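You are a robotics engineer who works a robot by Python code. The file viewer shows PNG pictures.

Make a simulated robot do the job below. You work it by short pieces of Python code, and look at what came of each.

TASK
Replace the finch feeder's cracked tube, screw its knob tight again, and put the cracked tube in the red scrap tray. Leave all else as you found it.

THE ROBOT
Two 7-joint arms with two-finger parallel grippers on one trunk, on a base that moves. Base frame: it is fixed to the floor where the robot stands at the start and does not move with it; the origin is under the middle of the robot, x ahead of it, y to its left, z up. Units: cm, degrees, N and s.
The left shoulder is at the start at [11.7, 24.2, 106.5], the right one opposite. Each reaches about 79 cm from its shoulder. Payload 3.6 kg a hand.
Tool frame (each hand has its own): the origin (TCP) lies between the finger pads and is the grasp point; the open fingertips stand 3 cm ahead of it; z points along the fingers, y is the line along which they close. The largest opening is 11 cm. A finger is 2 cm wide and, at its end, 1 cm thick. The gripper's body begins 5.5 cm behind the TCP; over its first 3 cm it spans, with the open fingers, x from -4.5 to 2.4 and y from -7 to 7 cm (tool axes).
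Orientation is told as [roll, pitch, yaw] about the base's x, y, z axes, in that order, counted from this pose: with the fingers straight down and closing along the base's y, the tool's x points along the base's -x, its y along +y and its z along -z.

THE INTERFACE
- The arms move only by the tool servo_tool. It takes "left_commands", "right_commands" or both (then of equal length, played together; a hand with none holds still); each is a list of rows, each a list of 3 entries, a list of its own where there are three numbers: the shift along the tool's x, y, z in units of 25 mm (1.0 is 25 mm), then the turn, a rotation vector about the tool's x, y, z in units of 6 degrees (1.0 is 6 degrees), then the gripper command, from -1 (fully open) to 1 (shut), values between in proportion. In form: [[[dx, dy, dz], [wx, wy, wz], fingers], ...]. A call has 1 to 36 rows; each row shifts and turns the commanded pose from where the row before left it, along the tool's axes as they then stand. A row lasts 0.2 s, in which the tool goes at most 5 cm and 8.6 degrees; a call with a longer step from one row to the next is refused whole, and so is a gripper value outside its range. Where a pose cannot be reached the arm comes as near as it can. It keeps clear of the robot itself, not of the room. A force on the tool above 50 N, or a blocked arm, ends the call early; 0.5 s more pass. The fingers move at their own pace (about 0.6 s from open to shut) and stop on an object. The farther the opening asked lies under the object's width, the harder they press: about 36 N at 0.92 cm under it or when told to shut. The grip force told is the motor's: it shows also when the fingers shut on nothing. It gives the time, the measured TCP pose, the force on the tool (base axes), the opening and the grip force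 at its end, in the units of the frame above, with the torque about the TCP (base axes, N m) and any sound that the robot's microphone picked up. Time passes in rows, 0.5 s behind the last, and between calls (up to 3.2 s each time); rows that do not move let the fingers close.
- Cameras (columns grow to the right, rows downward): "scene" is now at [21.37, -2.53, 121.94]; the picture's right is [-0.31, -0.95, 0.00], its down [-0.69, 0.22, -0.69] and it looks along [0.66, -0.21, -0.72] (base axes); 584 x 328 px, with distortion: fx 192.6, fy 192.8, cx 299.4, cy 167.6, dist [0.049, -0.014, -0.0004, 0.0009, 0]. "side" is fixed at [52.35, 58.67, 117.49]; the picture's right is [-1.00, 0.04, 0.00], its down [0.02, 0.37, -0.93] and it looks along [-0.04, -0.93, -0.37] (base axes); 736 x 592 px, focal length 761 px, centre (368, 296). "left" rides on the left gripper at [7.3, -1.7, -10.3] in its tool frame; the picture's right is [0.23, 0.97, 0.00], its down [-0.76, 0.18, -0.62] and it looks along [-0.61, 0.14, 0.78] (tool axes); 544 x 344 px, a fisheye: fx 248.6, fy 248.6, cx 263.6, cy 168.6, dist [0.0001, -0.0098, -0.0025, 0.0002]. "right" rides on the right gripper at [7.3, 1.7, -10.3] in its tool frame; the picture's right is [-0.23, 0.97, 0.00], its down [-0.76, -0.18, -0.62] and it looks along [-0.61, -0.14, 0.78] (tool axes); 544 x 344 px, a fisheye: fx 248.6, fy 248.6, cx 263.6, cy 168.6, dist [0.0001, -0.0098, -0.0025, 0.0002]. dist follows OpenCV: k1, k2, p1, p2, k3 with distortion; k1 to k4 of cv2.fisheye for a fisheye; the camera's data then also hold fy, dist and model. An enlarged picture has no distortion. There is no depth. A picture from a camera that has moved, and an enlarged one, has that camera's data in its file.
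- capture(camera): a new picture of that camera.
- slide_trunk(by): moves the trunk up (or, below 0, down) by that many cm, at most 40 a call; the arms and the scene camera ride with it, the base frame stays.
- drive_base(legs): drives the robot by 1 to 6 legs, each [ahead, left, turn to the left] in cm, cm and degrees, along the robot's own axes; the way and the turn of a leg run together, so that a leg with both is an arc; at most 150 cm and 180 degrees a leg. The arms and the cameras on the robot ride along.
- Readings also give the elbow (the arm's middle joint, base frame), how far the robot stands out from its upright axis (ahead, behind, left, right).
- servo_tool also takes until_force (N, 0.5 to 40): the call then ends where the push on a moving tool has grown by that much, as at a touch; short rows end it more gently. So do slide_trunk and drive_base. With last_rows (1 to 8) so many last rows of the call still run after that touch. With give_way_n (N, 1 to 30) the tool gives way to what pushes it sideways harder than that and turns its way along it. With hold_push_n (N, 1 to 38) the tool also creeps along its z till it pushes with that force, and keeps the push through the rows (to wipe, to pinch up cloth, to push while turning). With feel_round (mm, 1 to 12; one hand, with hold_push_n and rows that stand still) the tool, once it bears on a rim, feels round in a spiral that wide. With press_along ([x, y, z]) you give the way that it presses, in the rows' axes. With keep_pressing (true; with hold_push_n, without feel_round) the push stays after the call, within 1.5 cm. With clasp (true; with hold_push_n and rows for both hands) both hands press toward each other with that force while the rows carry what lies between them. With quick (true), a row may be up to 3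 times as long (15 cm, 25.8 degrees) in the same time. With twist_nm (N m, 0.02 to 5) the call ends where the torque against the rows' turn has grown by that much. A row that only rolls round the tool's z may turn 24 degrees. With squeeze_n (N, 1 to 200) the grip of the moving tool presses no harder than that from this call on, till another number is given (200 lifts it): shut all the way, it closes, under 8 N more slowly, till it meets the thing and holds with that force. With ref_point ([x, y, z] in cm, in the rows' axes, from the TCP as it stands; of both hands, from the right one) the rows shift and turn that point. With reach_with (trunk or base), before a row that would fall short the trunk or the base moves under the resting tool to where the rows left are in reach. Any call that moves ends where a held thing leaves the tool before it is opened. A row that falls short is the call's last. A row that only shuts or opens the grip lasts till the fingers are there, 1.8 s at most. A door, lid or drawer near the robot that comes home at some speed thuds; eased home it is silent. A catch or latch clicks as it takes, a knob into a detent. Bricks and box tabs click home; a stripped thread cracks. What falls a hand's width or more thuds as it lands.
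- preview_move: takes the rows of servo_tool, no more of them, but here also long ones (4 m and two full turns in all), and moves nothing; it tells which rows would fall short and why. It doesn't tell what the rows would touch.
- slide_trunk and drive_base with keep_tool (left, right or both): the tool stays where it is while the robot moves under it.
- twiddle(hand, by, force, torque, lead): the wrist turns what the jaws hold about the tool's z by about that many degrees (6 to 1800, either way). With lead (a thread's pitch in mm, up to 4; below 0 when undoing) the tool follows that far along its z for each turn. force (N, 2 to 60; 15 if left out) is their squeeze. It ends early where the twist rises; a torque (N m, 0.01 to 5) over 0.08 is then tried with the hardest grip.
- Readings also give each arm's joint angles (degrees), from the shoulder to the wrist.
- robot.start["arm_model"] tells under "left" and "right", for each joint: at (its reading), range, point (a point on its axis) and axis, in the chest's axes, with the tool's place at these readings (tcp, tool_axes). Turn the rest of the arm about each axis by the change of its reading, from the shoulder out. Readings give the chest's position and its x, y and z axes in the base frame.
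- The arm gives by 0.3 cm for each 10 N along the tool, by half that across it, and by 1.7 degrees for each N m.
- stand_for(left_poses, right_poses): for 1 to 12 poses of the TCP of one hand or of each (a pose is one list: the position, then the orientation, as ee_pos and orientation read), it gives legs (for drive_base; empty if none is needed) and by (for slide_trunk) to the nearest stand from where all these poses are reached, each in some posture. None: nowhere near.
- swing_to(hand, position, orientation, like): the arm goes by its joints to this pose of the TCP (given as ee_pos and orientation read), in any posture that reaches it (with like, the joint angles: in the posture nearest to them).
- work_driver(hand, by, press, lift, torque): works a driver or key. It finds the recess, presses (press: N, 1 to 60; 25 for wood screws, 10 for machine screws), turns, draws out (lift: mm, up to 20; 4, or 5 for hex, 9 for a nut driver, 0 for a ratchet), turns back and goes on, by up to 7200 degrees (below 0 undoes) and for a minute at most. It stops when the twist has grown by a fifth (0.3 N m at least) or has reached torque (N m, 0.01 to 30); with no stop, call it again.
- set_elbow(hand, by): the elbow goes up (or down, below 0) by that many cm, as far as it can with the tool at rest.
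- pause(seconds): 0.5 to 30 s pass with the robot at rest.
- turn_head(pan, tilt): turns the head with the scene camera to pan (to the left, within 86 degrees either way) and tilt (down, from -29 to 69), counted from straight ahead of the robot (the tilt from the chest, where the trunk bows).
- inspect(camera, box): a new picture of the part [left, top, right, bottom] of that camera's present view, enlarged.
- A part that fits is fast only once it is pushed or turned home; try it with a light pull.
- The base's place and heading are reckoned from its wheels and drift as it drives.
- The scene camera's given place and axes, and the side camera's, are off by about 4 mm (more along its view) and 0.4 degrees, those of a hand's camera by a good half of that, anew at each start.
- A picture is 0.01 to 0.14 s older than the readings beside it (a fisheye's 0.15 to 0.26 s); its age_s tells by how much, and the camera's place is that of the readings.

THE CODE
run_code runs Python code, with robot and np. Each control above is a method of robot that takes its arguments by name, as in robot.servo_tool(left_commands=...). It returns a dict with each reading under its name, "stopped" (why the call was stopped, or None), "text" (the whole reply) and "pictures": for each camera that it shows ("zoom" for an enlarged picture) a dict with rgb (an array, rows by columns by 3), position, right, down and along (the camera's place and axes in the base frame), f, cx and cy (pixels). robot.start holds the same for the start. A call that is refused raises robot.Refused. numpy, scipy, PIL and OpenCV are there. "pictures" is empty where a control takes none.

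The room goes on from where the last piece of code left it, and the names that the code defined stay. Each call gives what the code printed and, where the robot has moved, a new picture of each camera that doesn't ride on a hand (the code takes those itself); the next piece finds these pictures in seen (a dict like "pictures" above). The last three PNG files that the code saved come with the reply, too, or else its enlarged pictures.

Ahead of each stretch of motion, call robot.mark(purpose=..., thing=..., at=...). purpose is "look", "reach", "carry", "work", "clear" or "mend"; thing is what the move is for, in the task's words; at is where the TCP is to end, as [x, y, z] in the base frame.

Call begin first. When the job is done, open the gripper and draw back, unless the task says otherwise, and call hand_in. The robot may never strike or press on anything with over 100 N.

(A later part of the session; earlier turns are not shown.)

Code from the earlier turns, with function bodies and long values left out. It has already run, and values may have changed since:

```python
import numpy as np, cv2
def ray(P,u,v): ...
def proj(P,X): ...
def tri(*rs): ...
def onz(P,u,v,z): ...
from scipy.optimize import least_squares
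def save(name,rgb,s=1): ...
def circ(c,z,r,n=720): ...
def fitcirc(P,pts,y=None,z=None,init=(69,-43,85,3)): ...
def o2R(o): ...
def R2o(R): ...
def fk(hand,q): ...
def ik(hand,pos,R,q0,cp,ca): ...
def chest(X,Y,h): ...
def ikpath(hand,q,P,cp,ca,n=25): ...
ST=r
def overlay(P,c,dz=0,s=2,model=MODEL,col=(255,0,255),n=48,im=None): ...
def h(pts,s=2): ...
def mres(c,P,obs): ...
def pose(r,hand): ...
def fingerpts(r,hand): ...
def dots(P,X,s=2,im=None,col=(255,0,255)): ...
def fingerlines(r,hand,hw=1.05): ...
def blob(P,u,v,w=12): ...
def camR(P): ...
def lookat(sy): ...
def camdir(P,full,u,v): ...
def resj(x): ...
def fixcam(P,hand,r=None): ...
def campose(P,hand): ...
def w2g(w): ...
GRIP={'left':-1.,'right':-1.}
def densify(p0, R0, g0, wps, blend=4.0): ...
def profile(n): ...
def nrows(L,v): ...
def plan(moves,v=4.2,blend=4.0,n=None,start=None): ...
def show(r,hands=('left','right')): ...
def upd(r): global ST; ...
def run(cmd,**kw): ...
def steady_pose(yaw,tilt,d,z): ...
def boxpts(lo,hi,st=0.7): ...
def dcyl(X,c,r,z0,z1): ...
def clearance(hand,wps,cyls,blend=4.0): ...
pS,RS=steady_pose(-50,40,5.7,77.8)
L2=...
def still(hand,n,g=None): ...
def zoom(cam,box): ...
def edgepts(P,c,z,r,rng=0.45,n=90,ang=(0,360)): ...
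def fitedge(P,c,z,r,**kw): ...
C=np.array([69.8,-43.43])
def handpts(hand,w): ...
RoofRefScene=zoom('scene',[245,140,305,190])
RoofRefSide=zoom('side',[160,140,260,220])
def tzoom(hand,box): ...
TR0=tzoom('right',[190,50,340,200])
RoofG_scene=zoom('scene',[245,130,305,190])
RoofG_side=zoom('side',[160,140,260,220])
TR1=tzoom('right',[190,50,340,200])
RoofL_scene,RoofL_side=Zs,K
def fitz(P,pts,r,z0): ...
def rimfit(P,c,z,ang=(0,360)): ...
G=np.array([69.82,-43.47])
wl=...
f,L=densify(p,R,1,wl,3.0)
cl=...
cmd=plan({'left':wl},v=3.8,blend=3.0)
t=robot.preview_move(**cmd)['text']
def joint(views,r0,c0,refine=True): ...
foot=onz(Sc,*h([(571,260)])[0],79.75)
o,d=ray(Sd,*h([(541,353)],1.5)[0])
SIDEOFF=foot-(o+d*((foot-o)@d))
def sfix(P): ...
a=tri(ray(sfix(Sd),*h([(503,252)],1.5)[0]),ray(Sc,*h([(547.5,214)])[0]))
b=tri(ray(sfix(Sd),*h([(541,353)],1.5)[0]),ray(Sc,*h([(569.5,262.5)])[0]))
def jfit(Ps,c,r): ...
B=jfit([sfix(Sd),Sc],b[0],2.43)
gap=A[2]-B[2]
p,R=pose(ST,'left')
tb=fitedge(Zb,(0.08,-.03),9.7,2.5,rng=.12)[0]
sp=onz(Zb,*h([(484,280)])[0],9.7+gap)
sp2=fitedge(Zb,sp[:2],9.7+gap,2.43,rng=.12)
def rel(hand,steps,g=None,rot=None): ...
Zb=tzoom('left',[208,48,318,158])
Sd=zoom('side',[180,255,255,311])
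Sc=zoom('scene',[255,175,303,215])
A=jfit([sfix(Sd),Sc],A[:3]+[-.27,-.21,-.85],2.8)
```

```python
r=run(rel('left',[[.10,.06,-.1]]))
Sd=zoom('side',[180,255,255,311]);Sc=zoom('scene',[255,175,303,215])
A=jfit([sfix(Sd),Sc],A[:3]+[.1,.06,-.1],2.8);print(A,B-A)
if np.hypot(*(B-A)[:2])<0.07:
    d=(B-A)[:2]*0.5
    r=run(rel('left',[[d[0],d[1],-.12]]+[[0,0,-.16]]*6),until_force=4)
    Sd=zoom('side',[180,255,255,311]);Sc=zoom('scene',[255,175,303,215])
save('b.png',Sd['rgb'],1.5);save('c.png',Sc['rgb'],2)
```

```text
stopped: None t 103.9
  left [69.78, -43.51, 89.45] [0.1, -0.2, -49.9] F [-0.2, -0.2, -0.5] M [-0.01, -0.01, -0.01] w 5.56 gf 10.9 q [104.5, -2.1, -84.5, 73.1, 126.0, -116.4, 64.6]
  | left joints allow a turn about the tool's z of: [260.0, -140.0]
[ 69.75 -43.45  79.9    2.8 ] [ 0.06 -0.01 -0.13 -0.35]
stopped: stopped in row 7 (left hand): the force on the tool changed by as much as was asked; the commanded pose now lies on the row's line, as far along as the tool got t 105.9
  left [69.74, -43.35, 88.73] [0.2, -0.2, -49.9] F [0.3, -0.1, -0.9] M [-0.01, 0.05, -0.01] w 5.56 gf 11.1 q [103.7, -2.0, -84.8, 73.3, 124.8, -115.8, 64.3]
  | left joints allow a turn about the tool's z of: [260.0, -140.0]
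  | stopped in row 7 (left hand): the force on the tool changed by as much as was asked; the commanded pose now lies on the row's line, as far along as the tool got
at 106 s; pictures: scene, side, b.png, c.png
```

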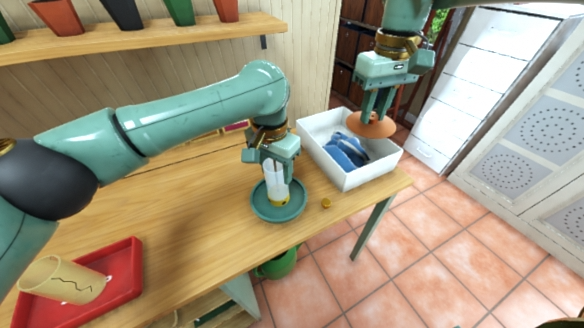

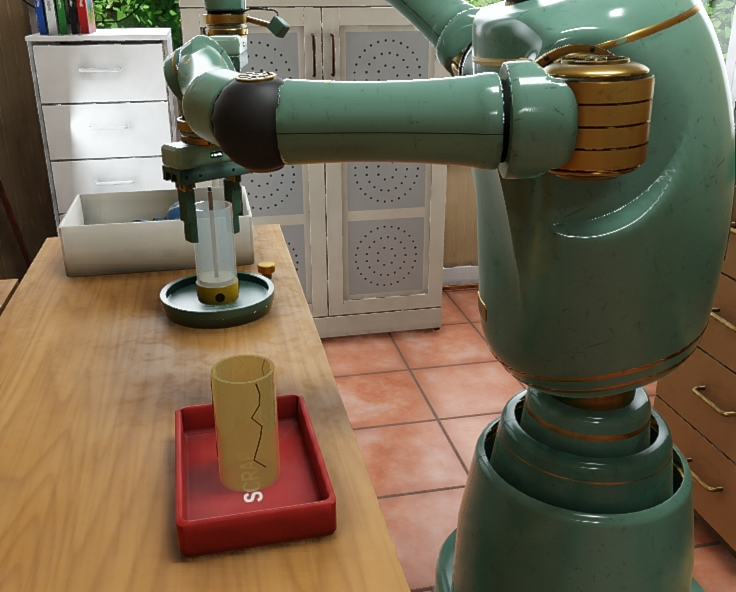

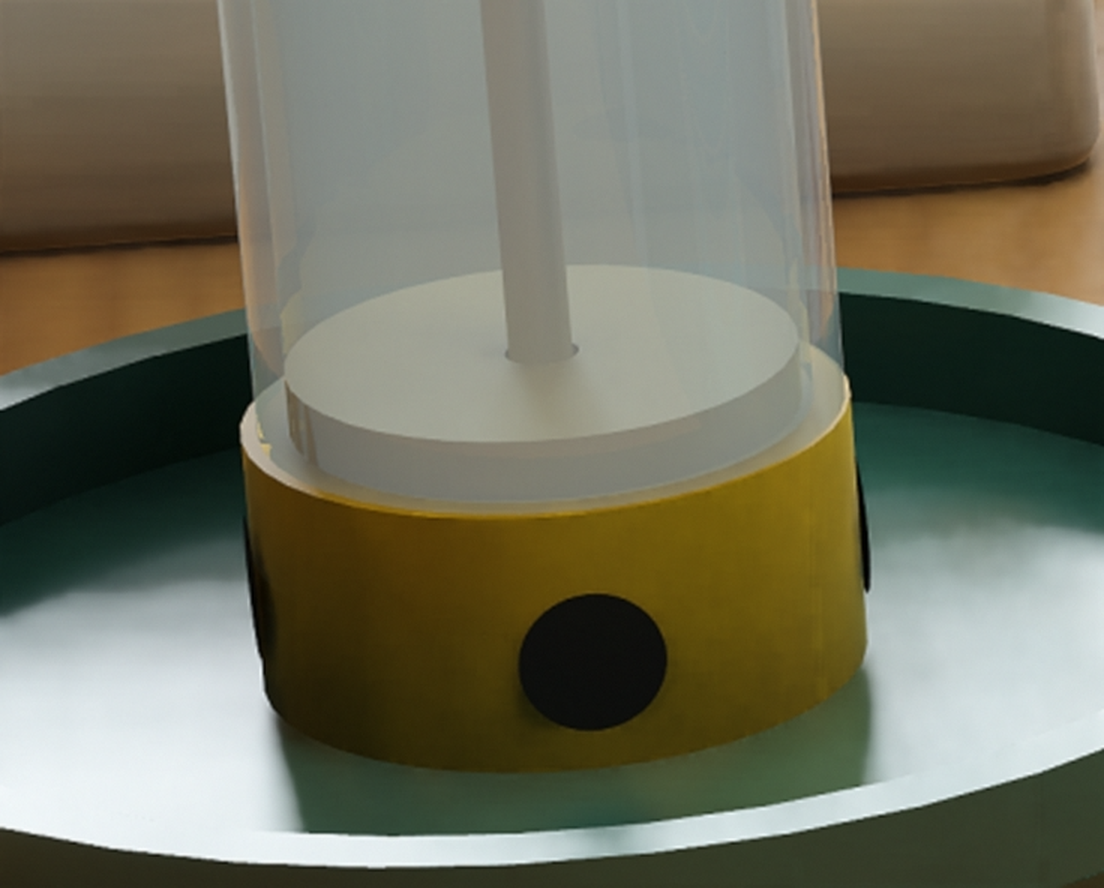

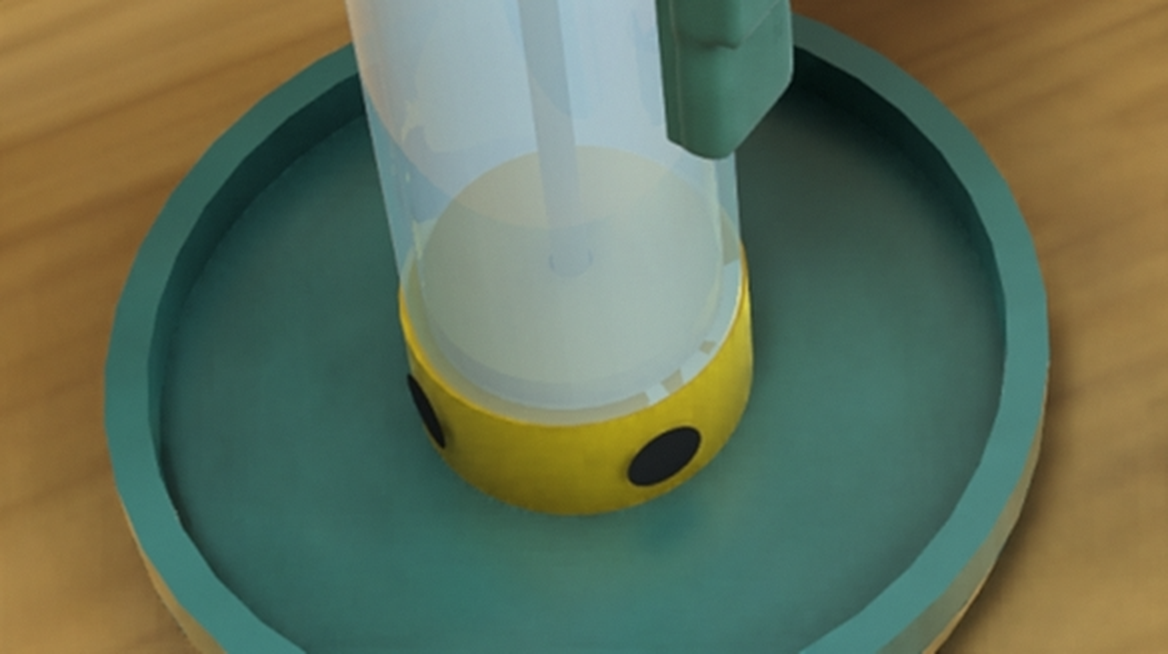

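```python
robot.mark(purpose='clear',thing="new tube",at=(pS+[0,0,0.6]).tolist())
r=run(still('left',1,w2g(8.0)))
p,R=pose(ST,'left');pS2=np.array([65.2,-38.05,81.35])
wl=[(p+[-0.4,0.5,2.2],[0,0,-50],w2g(9)),([65.0,-37.8,89.5],[0,-14,-50],None),(pS2+[-0.3,0.3,3.5],[0,-37,-50],None),(pS2,RS,None)]
cl=clearance('left',wl,[(C,2.85,76,90.1),(C,.3,90,92.6)]);print(cl)
cmdL=plan({'left':wl},v=3.0);nL=len(cmdL['left_commands'])
cmdR=plan({'right':[([69.8,-45,100.3],[0.2,0,7],None),([69.8,-43.3,98.3],[0.2,0,7.8],None)]},v=3.5,blend=2);nR=len(cmdR['right_commands'])
lag=5;n=max(nL,nR+lag)
cmdR['right_commands']=[[[0,0,0],[0,0,0],1.0]]*(n-nR)+cmdR['right_commands']
cmdL['left_commands']+=[[[0,0,0],[0,0,0],w2g(9)]]*(n-nL)
cmd={**cmdL,**cmdR};t=robot.preview_move(**cmd)['text'];print(nL,nR,t)
if cl.min()>0.6 and 'every row' in t and ST['left_gripper_width']>7.3:
    robot.mark(purpose='carry',thing="feeder's roof, back onto the rod, with the dish held",at=[69.8,-43.3,94.1])
    r=run(cmd)
    Sd=zoom('side',[150,120,270,240]);Sc=zoom('scene',[235,120,325,210]);TR2=tzoom('right',[190,50,340,200])
    L5=robot.capture(camera='left')['pictures']['left']
    save('a.png',np.hstack([TR1['rgb'],TR2['rgb']]));save('b.png',Sd['rgb'],1.5);save('c.png',np.vstack([L2['rgb'],L5['rgb']]),1.5)
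```

```text
stopped: None t 106.9
  left [69.78, -43.37, 88.7] [0.1, -0.2, -49.9] F [0.3, -1.3, 0.2] M [0.02, 0.0, -0.03] w 7.99 gf 0.1 q [103.7, -2.1, -84.8, 73.1, 124.8, -115.8, 64.2]
  | left joints allow a turn about the tool's z of: [260.0, -140.0]
[1.13 0.3 ]
12 10 every row is in reach
at 107 s; pictures: scene, side
```

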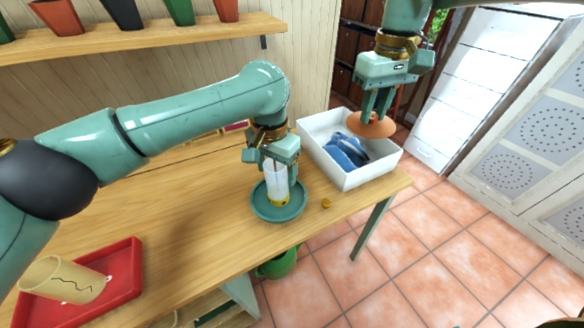

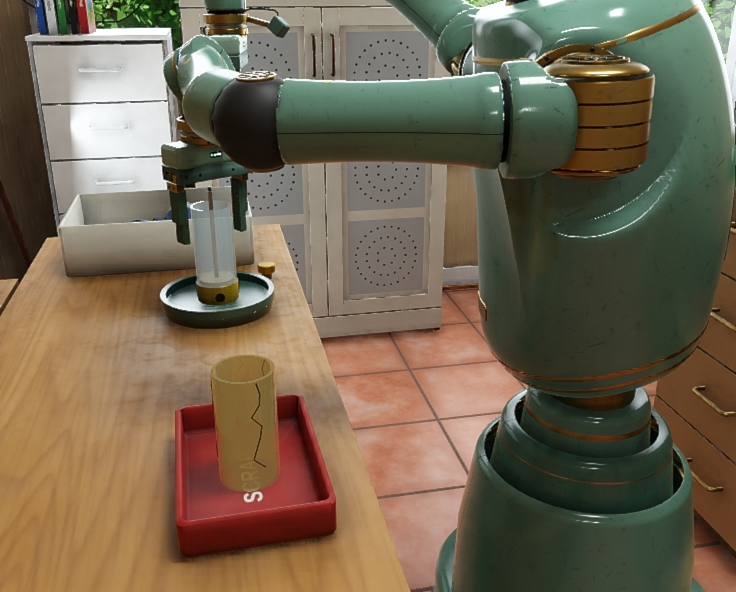

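```python
p,R=pose(ST,'left')
wl=[(p+[-0.4,0.5,2.4],[0,0,-50],w2g(9)),([64.2,-36.8,90.6],[0,-15,-50],None),(pS2+[-0.5,0.6,3.5],[0,-37,-50],None),(pS2,RS,None)]
cl=clearance('left',wl,[(C,2.85,76,90.1),(C,.3,90,92.6)]);print(cl)
cmdL=plan({'left':wl},v=3.0);nL=len(cmdL['left_commands'])
cmdR=plan({'right':[([69.8,-45,100.3],[0.2,0,7],None),([69.8,-43.3,98.3],[0.2,0,7.8],None)]},v=3.5,blend=2);nR=len(cmdR['right_commands'])
lag=5;n=max(nL,nR+lag)
cmdR['right_commands']=[[[0,0,0],[0,0,0],1.0]]*(n-nR)+cmdR['right_commands']
cmdL['left_commands']+=[[[0,0,0],[0,0,0],w2g(9)]]*(n-nL)
cmd={**cmdL,**cmdR};t=robot.preview_move(**cmd)['text'];print(nL,nR,t)
if cl.min()>0.9 and 'every row' in t:
    robot.mark(purpose='carry',thing="feeder's roof, back onto the rod, with the dish held",at=[69.8,-43.3,94.1])
    r=run(cmd)
    Sd=zoom('side',[150,120,270,240]);Sc=zoom('scene',[235,120,325,210]);TR2=tzoom('right',[190,50,340,200])
    L5=robot.capture(camera='left')['pictures']['left']
    save('a.png',np.hstack([TR1['rgb'],TR2['rgb']]));save('b.png',Sd['rgb'],1.5);save('c.png',np.vstack([L2['rgb'],L5['rgb']]),1.5)
```

```text
[1.13 0.3 ]
12 10 every row is in reach
at 107 s; pictures: scene, side
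```

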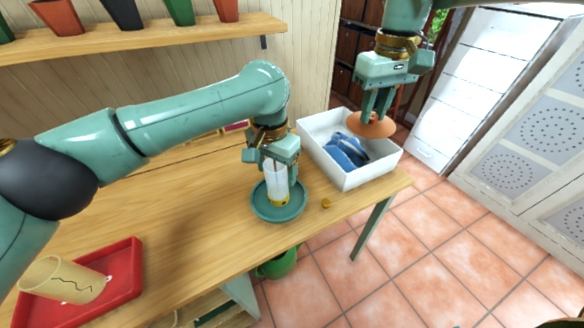

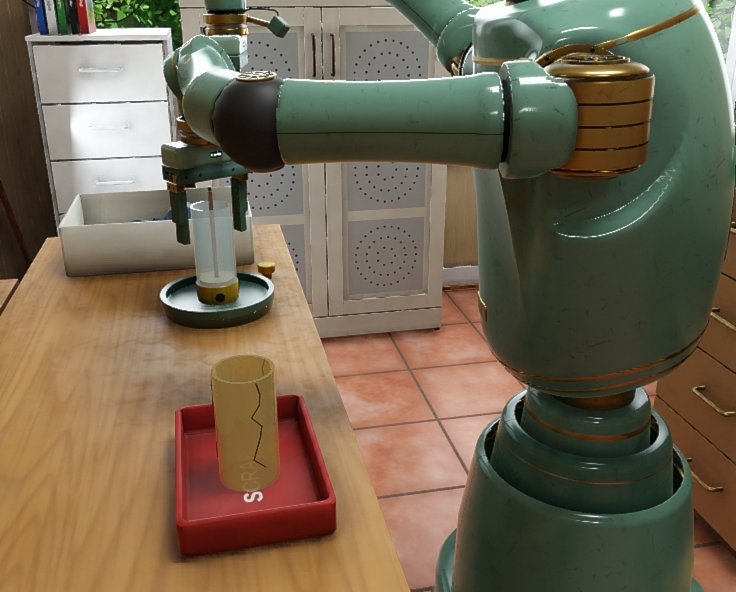

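```python
def handpts(hand,w):
    sy=-1 if hand=='left' else 1
    return np.vstack([boxpts([-2.7,-6.4,-11],[2.7,6.4,-5.5]),boxpts([-4.6,-2.2,-11],[0,2.2,-5.8]),boxpts([-1.5,w/2,-6],[1.5,w/2+2.4,-4.2]),boxpts([-1.5,-w/2-2.4,-6],[1.5,-w/2,-4.2]),boxpts([-4,-4,-24],[4,4,-11]),boxpts([6,sy*1.7-2.3,-14.5],[11,sy*1.7+2.3,-8.5])]),np.vstack([boxpts([-1.1,w/2,-5.5],[1.1,w/2+1.3,3]),boxpts([-1.1,-w/2-1.3,-5.5],[1.1,-w/2,3])])
cl=clearance('left',wl,[(C,2.85,76,90.1),(C,.3,90,92.6)]);print(cl)
if cl.min()>0.9:
    robot.mark(purpose='carry',thing="feeder's roof, back onto the rod, with the dish held",at=[69.8,-43.3,94.1])
    r=run(cmd)
    Sd=zoom('side',[150,120,270,240]);Sc=zoom('scene',[235,120,325,210]);TR2=tzoom('right',[190,50,340,200])
    L5=robot.capture(camera='left')['pictures']['left']
    save('a.png',np.hstack([TR1['rgb'],TR2['rgb']]));save('b.png',Sd['rgb'],1.5);save('c.png',np.vstack([L2['rgb'],L5['rgb']]),1.5)
```

```text
[1.13 1.6 ]
stopped: None t 110.9
  left [65.32, -38.43, 81.47] [-0.2, -39.8, -50.0] F [0.2, 0.4, 0.3] M [0.02, -0.04, -0.01] w 9.0 gf 0.0 q [74.0, 27.2, -77.7, 120.2, 62.9, -82.2, 63.7]
  right [69.94, -43.36, 98.29] [0.2, 0.1, 7.6] F [0.8, 0.8, -1.0] M [-0.03, 0.0, 0.0] w 2.7 gf 23.5 q [135.4, 18.6, -110.6, 90.8, -90.8, 96.4, -152.7]
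  | left joints allow a turn about the tool's z of: [310.0, -140.0]
  | right joints allow a turn about the tool's z of: [320.0, -20.0]
at 111 s; pictures: scene, side, a.png, b.png, c.png
```

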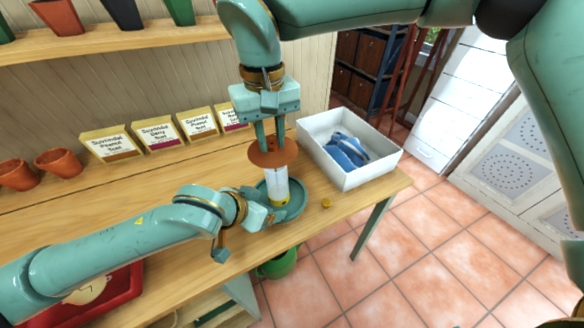

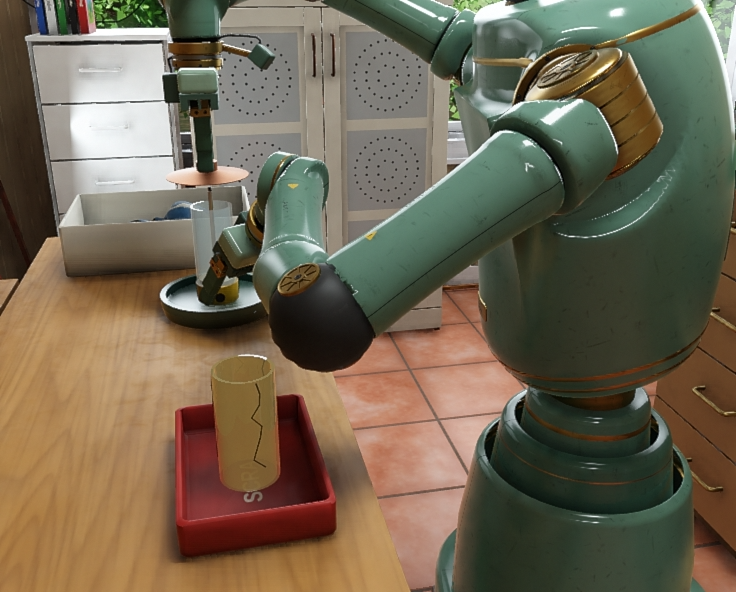

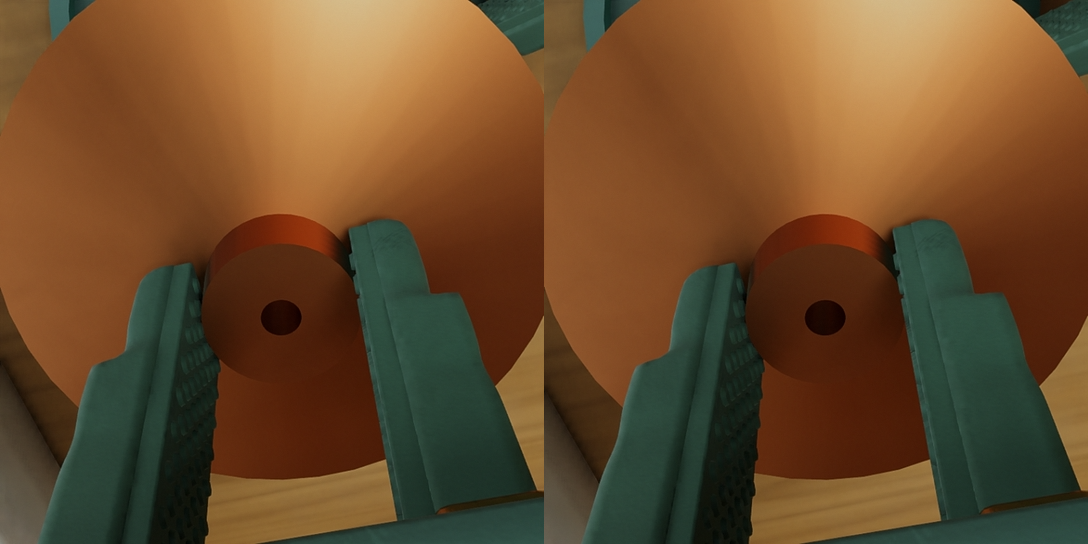

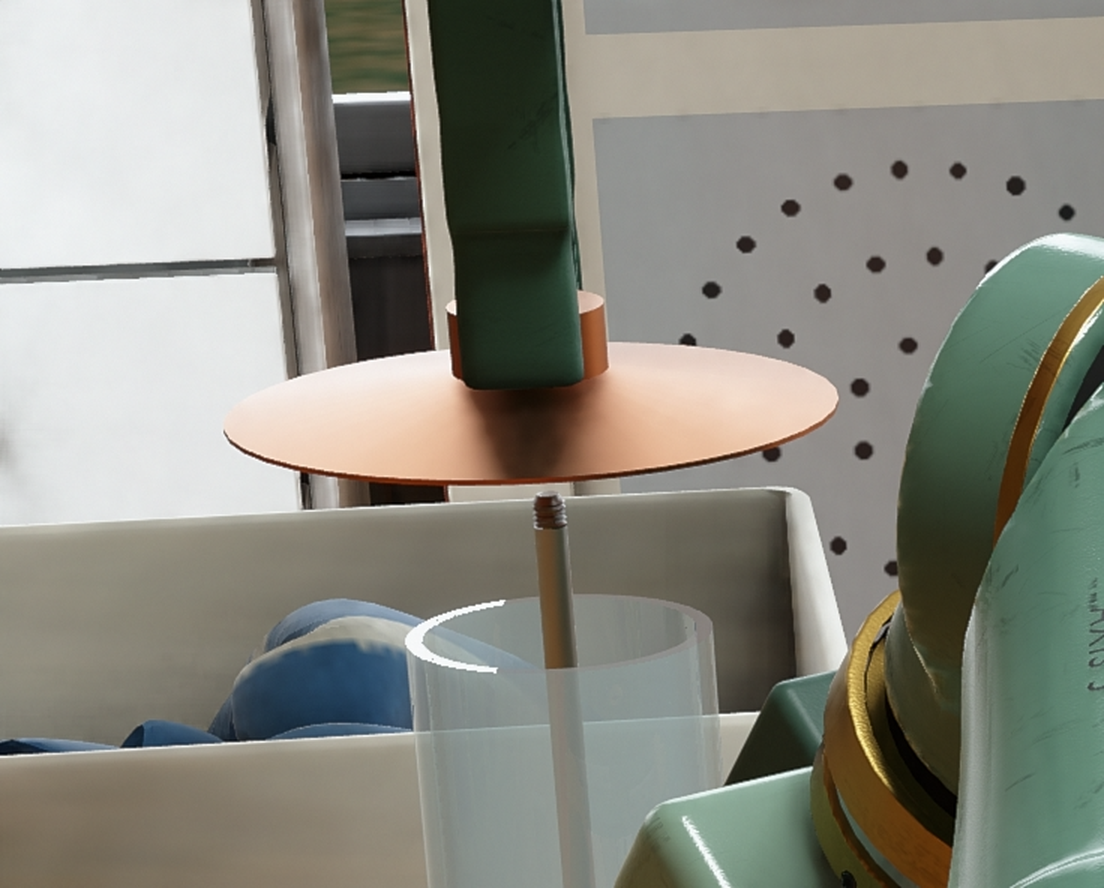

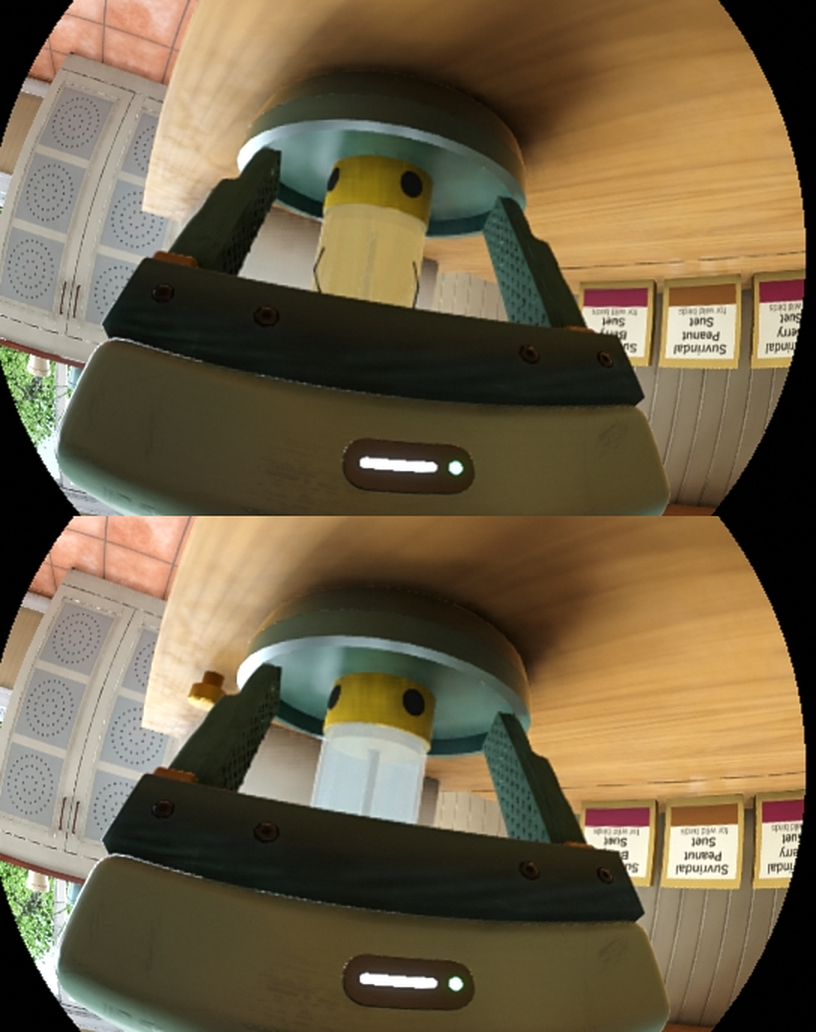

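```python
p,R=pose(ST,'left')
robot.mark(purpose='work',thing="finch feeder's dish, hold it down",at=pS.tolist())
r=run(rel('left',[[-.1,.3,-.1],[0,0,0],[0,0,0],[0,0,0]]),hold_push_n=14,keep_pressing=True,press_along=(R.T@[0,0,-1.]).tolist())
def rooffit(Sd,Sc,c):
    c=np.array(c,float)
    for rng in(.4,.2,.1):
        V=[(sfix(Sd),edgepts(sfix(Sd),c[:2],c[2],5.49,rng=rng,n=120)),(Sc,edgepts(Sc,c[:2],c[2],5.49,rng=rng,n=120))]
        def res(p):
            out=[]
            for P,E in V:
                uv=proj(P,circ(p[:2],p[2],p[3],1500));sc=np.linalg.norm(P['position']-p[:3])/P['f']
                d=np.linalg.norm(E[:,None]-uv[None],axis=2);i=np.clip(d.argmin(1),1,1498);t=uv[i+1]-uv[i-1];t/=np.linalg.norm(t,axis=1)[:,None];e=E-uv[i]
                out+=list((e[:,0]*t[:,1]-e[:,1]*t[:,0])*sc)
            return out
        s=least_squares(res,np.r_[c[:3],5.49],loss='cauchy',f_scale=.04,diff_step=1e-5);c=s.x
    return c
REF=rooffit(RoofRefSide,RoofRefScene,[69.8,-43.45,90.1]);print('seated',REF,RoofRefScene['position'])
print('gripped',rooffit(RoofG_side,RoofG_scene,[69.8,-43.45,90.1]),RoofG_scene['position'])
print('lifted',rooffit(RoofL_side,RoofL_scene,[69.8,-43.45,96.3]),RoofL_scene['position'])
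Sd=zoom('side',[150,120,270,240]);Sc=zoom('scene',[235,120,325,210])
NOW=rooffit(Sd,Sc,[69.9,-43.45,94.3]);print('now',NOW,Sc['position'],REF-NOW)
for P in(RoofL_scene,Sc): print(fitedge(P,C,77.75,7.2,rng=.25,ang=(200,330)))
save('b.png',overlay(sfix(Sd),NOW[:2],model=[(NOW[2],NOW[3]),(92.55,.3)]));save('c.png',overlay(Sc,NOW[:2],model=[(NOW[2],NOW[3]),(90.05,2.8),(89,.3)]))
```

```text
stopped: None t 112.0
  left [65.17, -38.05, 80.69] [0.0, -41.0, -50.1] F [0.3, -0.1, 14.5] M [-0.19, -0.06, -0.03] w 8.99 gf 0.1 q [72.3, 28.2, -77.7, 120.6, 59.9, -80.2, 62.6]
  | left joints allow a turn about the tool's z of: [310.0, -150.0]
seated [ 69.76 -43.45  90.23   5.49] [ 37.94 -38.82 122.02]
gripped [ 69.79 -43.44  90.24   5.49] [ 37.97 -38.82 122.01]
lifted [ 69.78 -43.43  96.33   5.5 ] [ 37.96 -38.81 122.02]
now [ 69.83 -43.45  94.38   5.5 ] [ 37.94 -38.82 122.04] [-0.07  0.   -4.14 -0.01]
(array([ 69.87, -43.4 ,   7.28]), 0.94)
(array([ 69.86, -43.39,   7.29]), 0.92)
at 112 s; pictures: scene, side, b.png, c.png
```

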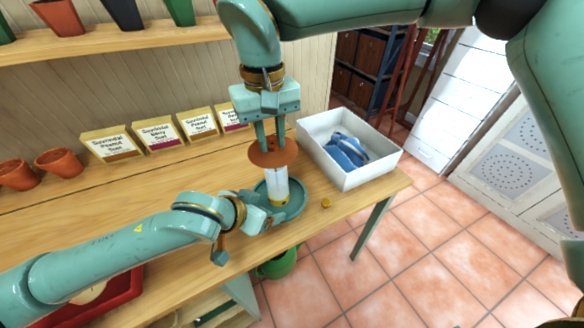

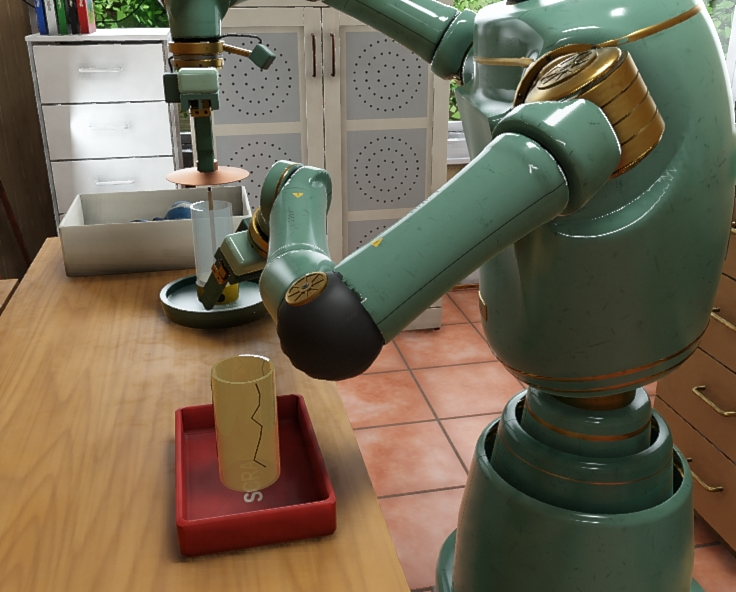

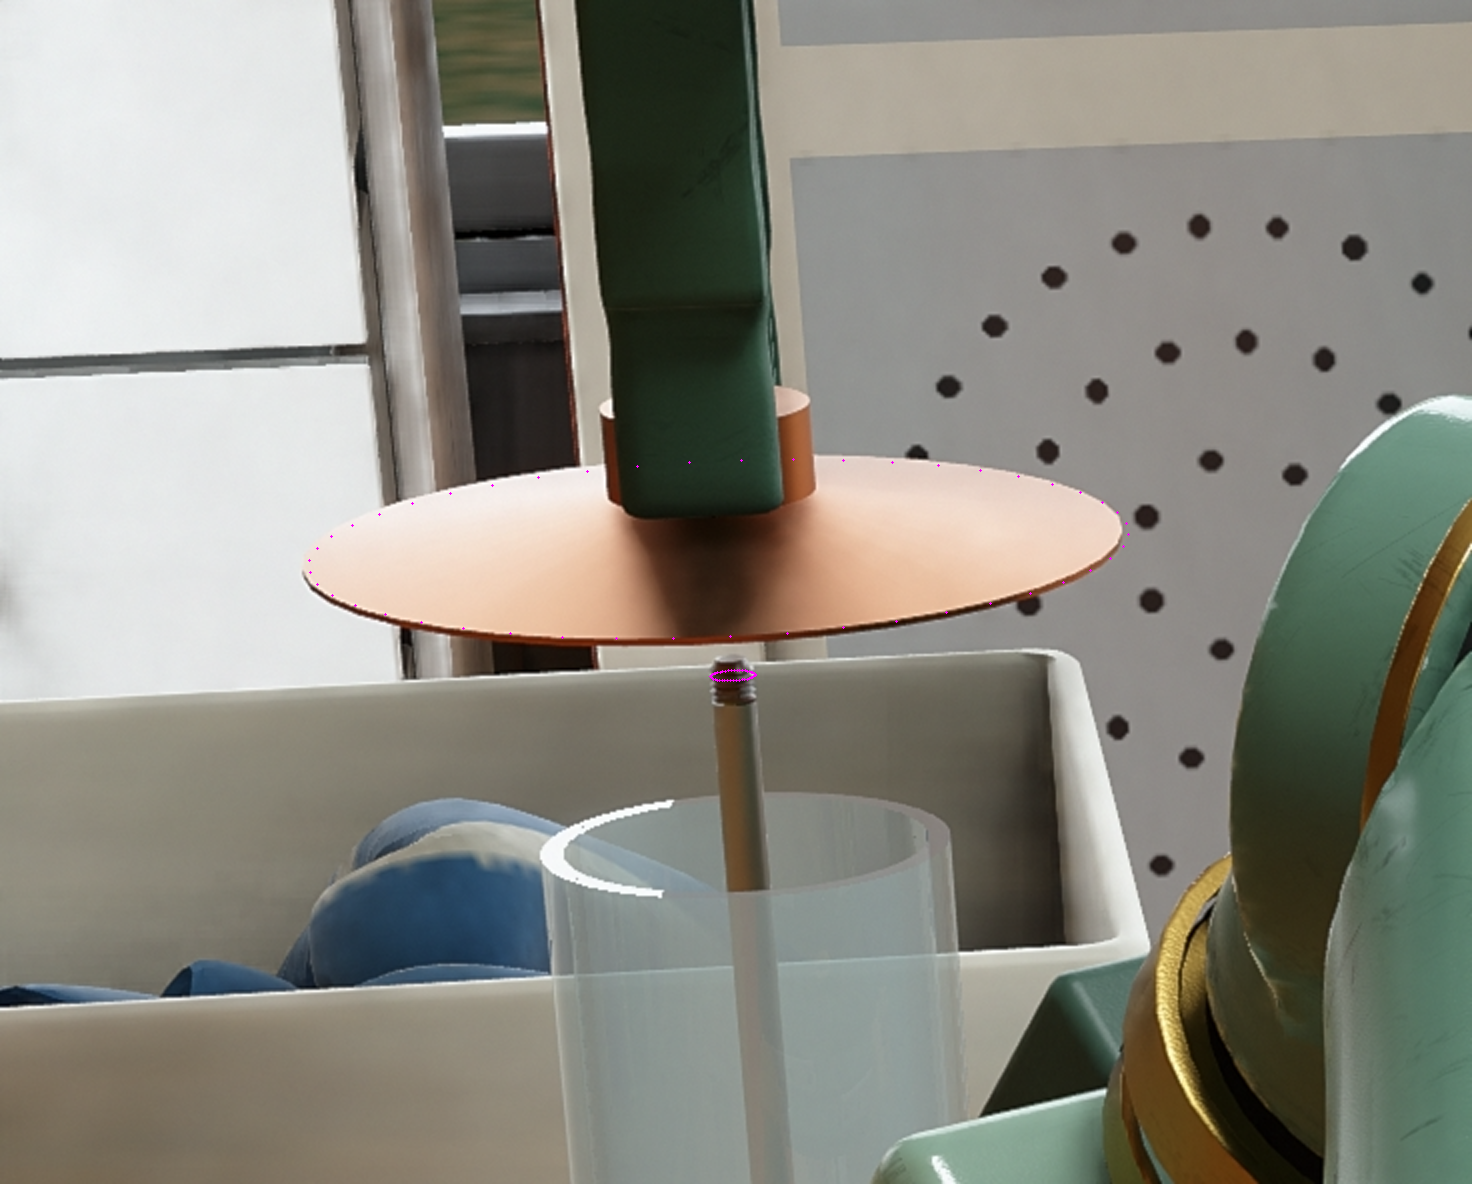

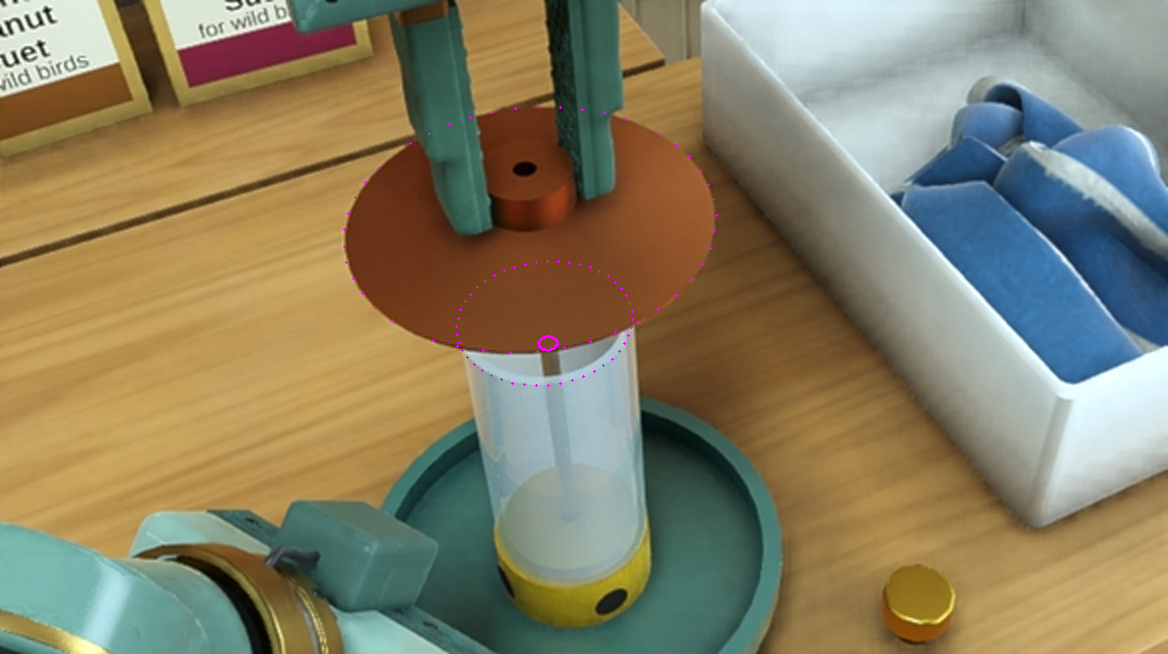

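```python
robot.mark(purpose='carry',thing="feeder's roof, onto the new tube",at=[69.8,-43.3,94.1])
r=run(rel('right',[[-.05,0,-.4]]+[[0,0,-.4]]*7+[[0,0,-.2]]*7),until_force=4)
Sd=zoom('side',[160,140,260,220]);Sc=zoom('scene',[245,130,305,190]);TR3=tzoom('right',[190,50,340,200])
NOW=rooffit(Sd,Sc,[69.8,-43.45,ST['right_ee_pos'][2]-3.9]);print('now',NOW,REF-NOW)
save('a.png',np.hstack([TR0['rgb'],TR3['rgb']]));save('b.png',np.hstack([RoofG_side['rgb'],Sd['rgb']]))
```

```text
stopped: stopped in row 6 (right hand): the force on the tool changed by as much as was asked; the commanded pose now lies on the row's line, as far along as the tool got t 113.7
  right [69.85, -43.44, 96.77] [0.2, 0.0, 7.5] F [0.3, 0.3, 1.2] M [-0.02, 0.02, -0.02] w 2.7 gf 23.8 q [133.7, 19.0, -111.0, 91.9, -91.8, 94.5, -151.1]
  | right joints allow a turn about the tool's z of: [320.0, -20.0]
  | stopped in row 6 (right hand): the force on the tool changed by as much as was asked; the commanded pose now lies on the row's line, as far along as the tool got
now [ 69.81 -43.53  92.86   5.49] [-0.05  0.08 -2.63 -0.01]
at 114 s; pictures: scene, side, a.png, b.png
```

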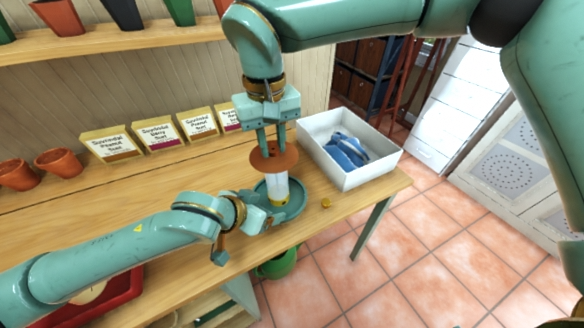

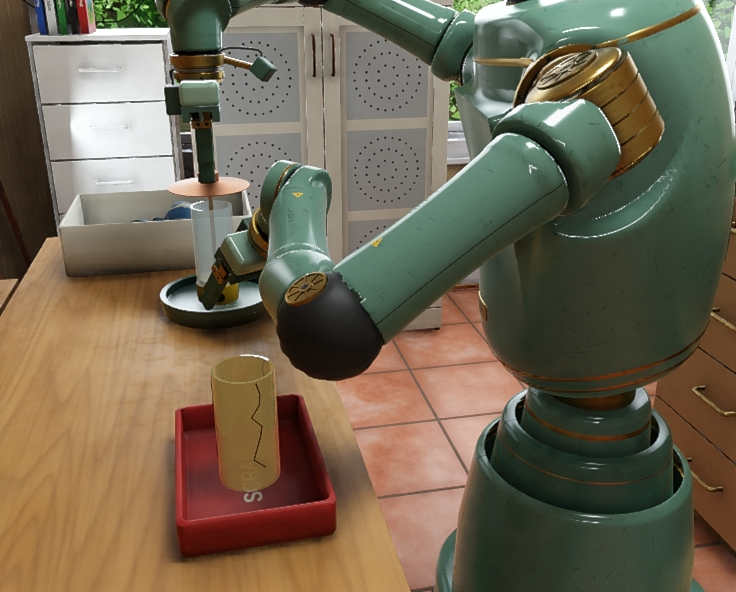

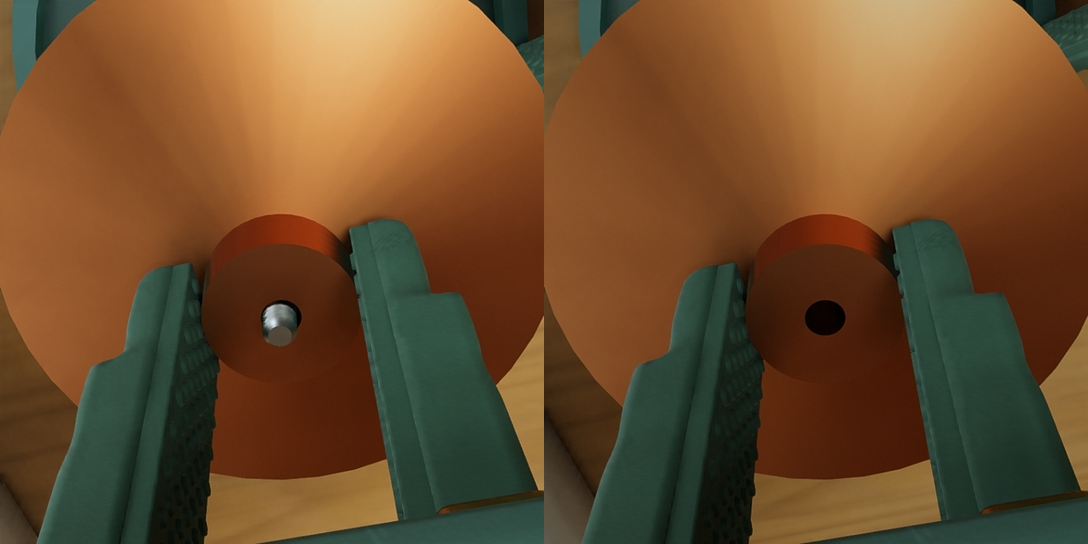

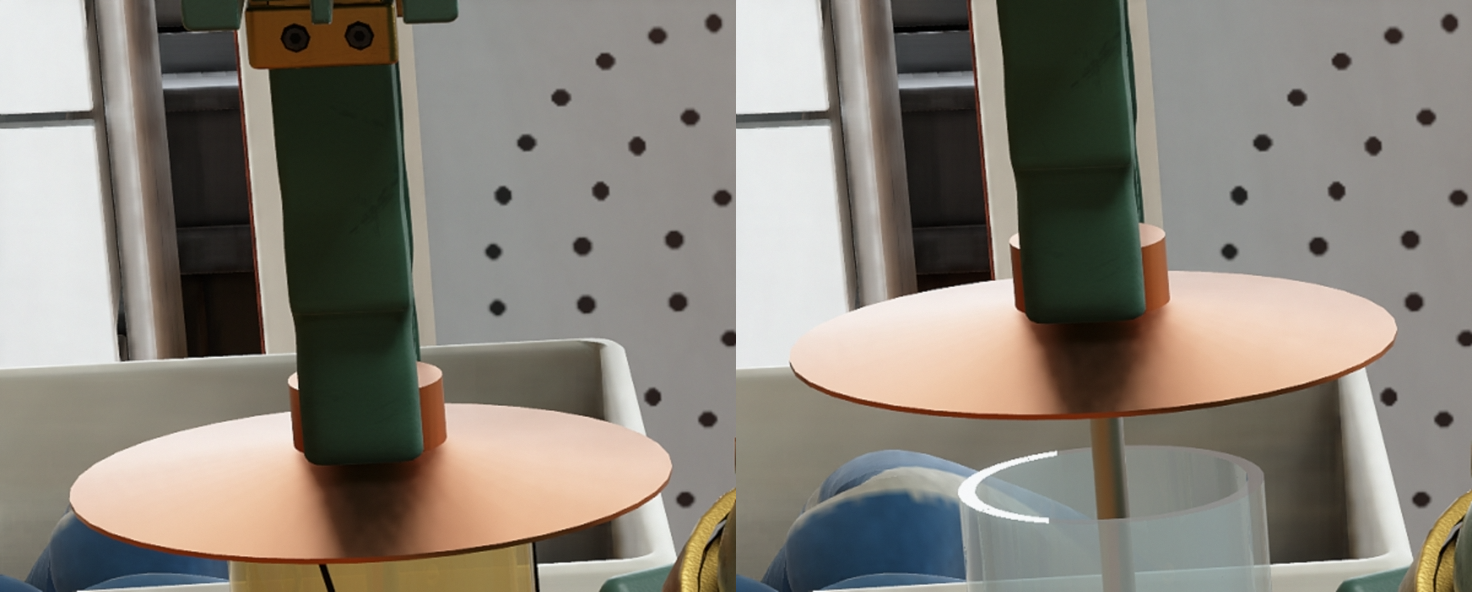

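```python
r=run(rel('right',[[-.06,.07,.05]]))
Sd=zoom('side',[160,140,260,220]);Sc=zoom('scene',[245,130,305,190])
NOW=rooffit(Sd,Sc,[69.8,-43.45,ST['right_ee_pos'][2]-3.9]);print('now',NOW,REF-NOW)
if np.hypot(*(REF-NOW)[:2])<0.065:
    r=run(rel('right',[[0,0,-.15]]*2+[[0,0,-.4]]*4+[[0,0,-.2]]*6),until_force=4)
    Sd=zoom('side',[160,140,260,220]);Sc=zoom('scene',[245,130,305,190])
    NOW=rooffit(Sd,Sc,[69.8,-43.45,ST['right_ee_pos'][2]-3.9]);print('now',NOW,REF-NOW)
TR3=tzoom('right',[190,50,340,200])
save('a.png',np.hstack([TR0['rgb'],TR3['rgb']]));save('b.png',np.hstack([RoofG_side['rgb'],Sd['rgb']]))
```

```text
stopped: None t 114.2
  right [69.74, -43.24, 96.72] [0.1, 0.0, 7.5] F [0.6, 0.0, -1.0] M [-0.01, -0.03, 0.0] w 2.7 gf 23.0 q [133.8, 18.8, -110.9, 92.1, -91.8, 94.6, -150.8]
  | right joints allow a turn about the tool's z of: [320.0, -20.0]
now [ 69.71 -43.38  92.88   5.49] [ 0.05 -0.07 -2.65 -0.  ]
at 114 s; pictures: scene, side, a.png, b.png
```

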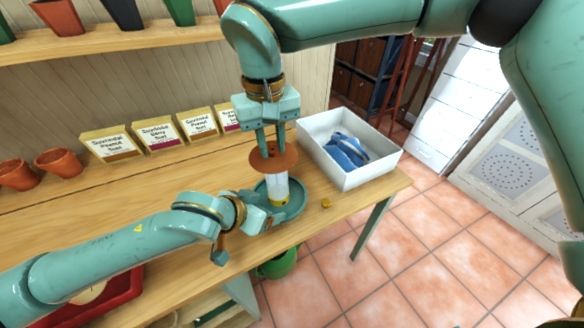

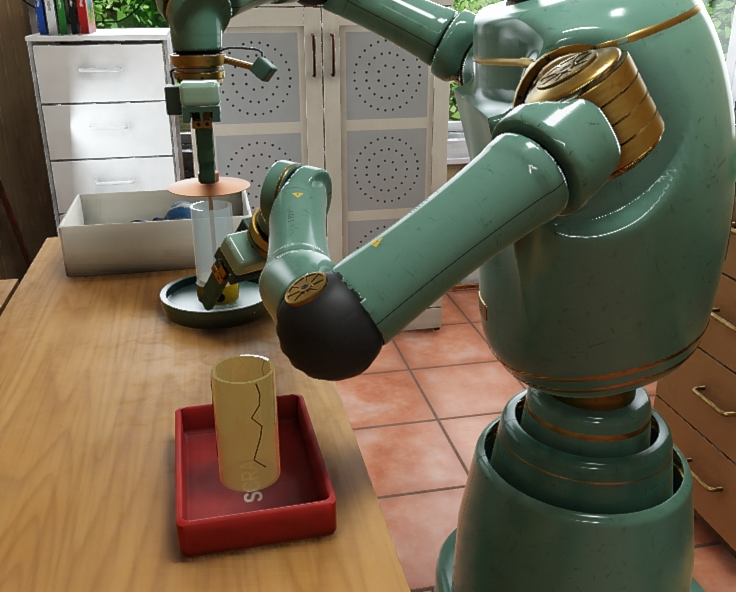

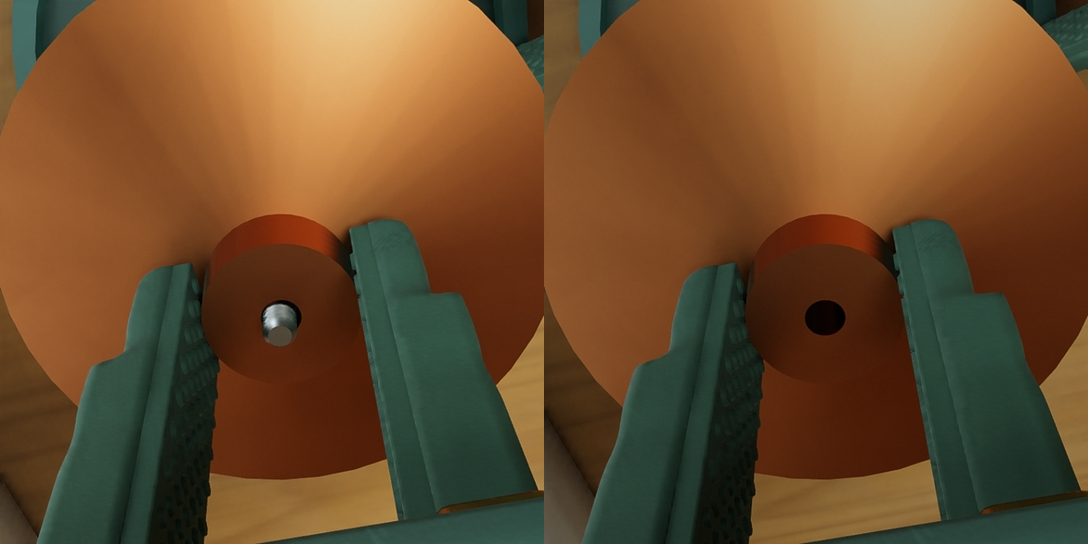

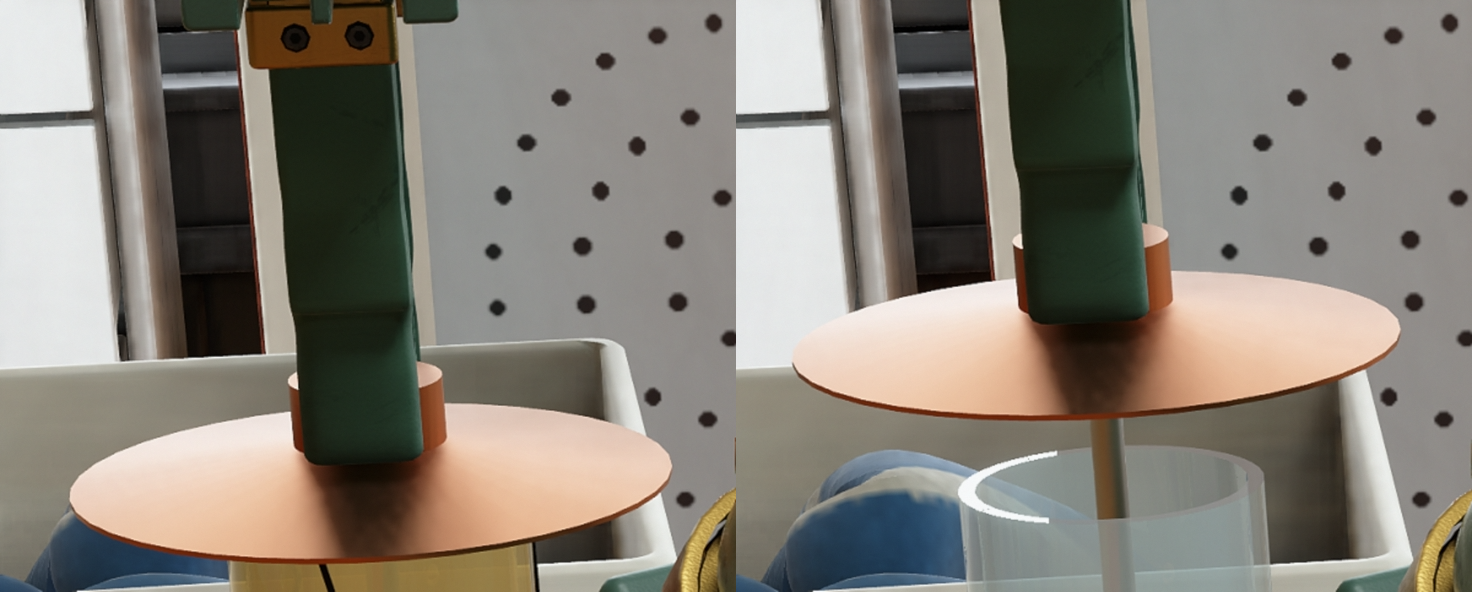

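```python
r=run(still('right',4),hold_push_n=6,feel_round=2)
Sd=zoom('side',[160,140,260,220]);Sc=zoom('scene',[245,130,305,190])
NOW=rooffit(Sd,Sc,[69.8,-43.45,ST['right_ee_pos'][2]-3.9]);print('now',NOW,REF-NOW)
TR3=tzoom('right',[190,50,340,200]);show(r,['left'])
save('a.png',np.hstack([TR0['rgb'],TR3['rgb']]));save('b.png',np.hstack([RoofG_side['rgb'],Sd['rgb']]))
```

```text
stopped: stopped in row 4 (right hand): it sank and bears again, or is held from two sides; the commanded pose is now the measured one t 120.4
  right [69.85, -43.48, 94.12] [1.0, 0.4, 7.5] F [-0.6, -0.2, 0.5] M [0.02, -0.01, -0.04] w 2.71 gf 23.2 q [130.6, 19.5, -111.3, 93.2, -93.0, 91.4, -148.7]
  | right joints allow a turn about the tool's z of: [320.0, -20.0]
  | the right tool went since the first touch: [0.06, -0.11, -2.66]
  | stopped in row 4 (right hand): it sank and bears again, or is held from two sides; the commanded pose is now the measured one
now [ 69.74 -43.45  90.24   5.49] [ 0.02  0.   -0.   -0.01]
stopped: stopped in row 4 (right hand): it sank and bears again, or is held from two sides; the commanded pose is now the measured one t 120.4
  left [65.16, -38.06, 80.7] [0.0, -41.0, -50.0] F [1.5, -0.4, 14.0] M [-0.19, -0.06, 0.01] w 8.99 gf 0.1 q [72.4, 28.2, -77.7, 120.6, 60.0, -80.3, 62.7]
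  | right joints allow a turn about the tool's z of: [320.0, -20.0]
  | the right tool went since the first touch: [0.06, -0.11, -2.66]
  | stopped in row 4 (right hand): it sank and bears again, or is held from two sides; the commanded pose is now the measured one
at 120 s; pictures: scene, side, a.png, b.png
```

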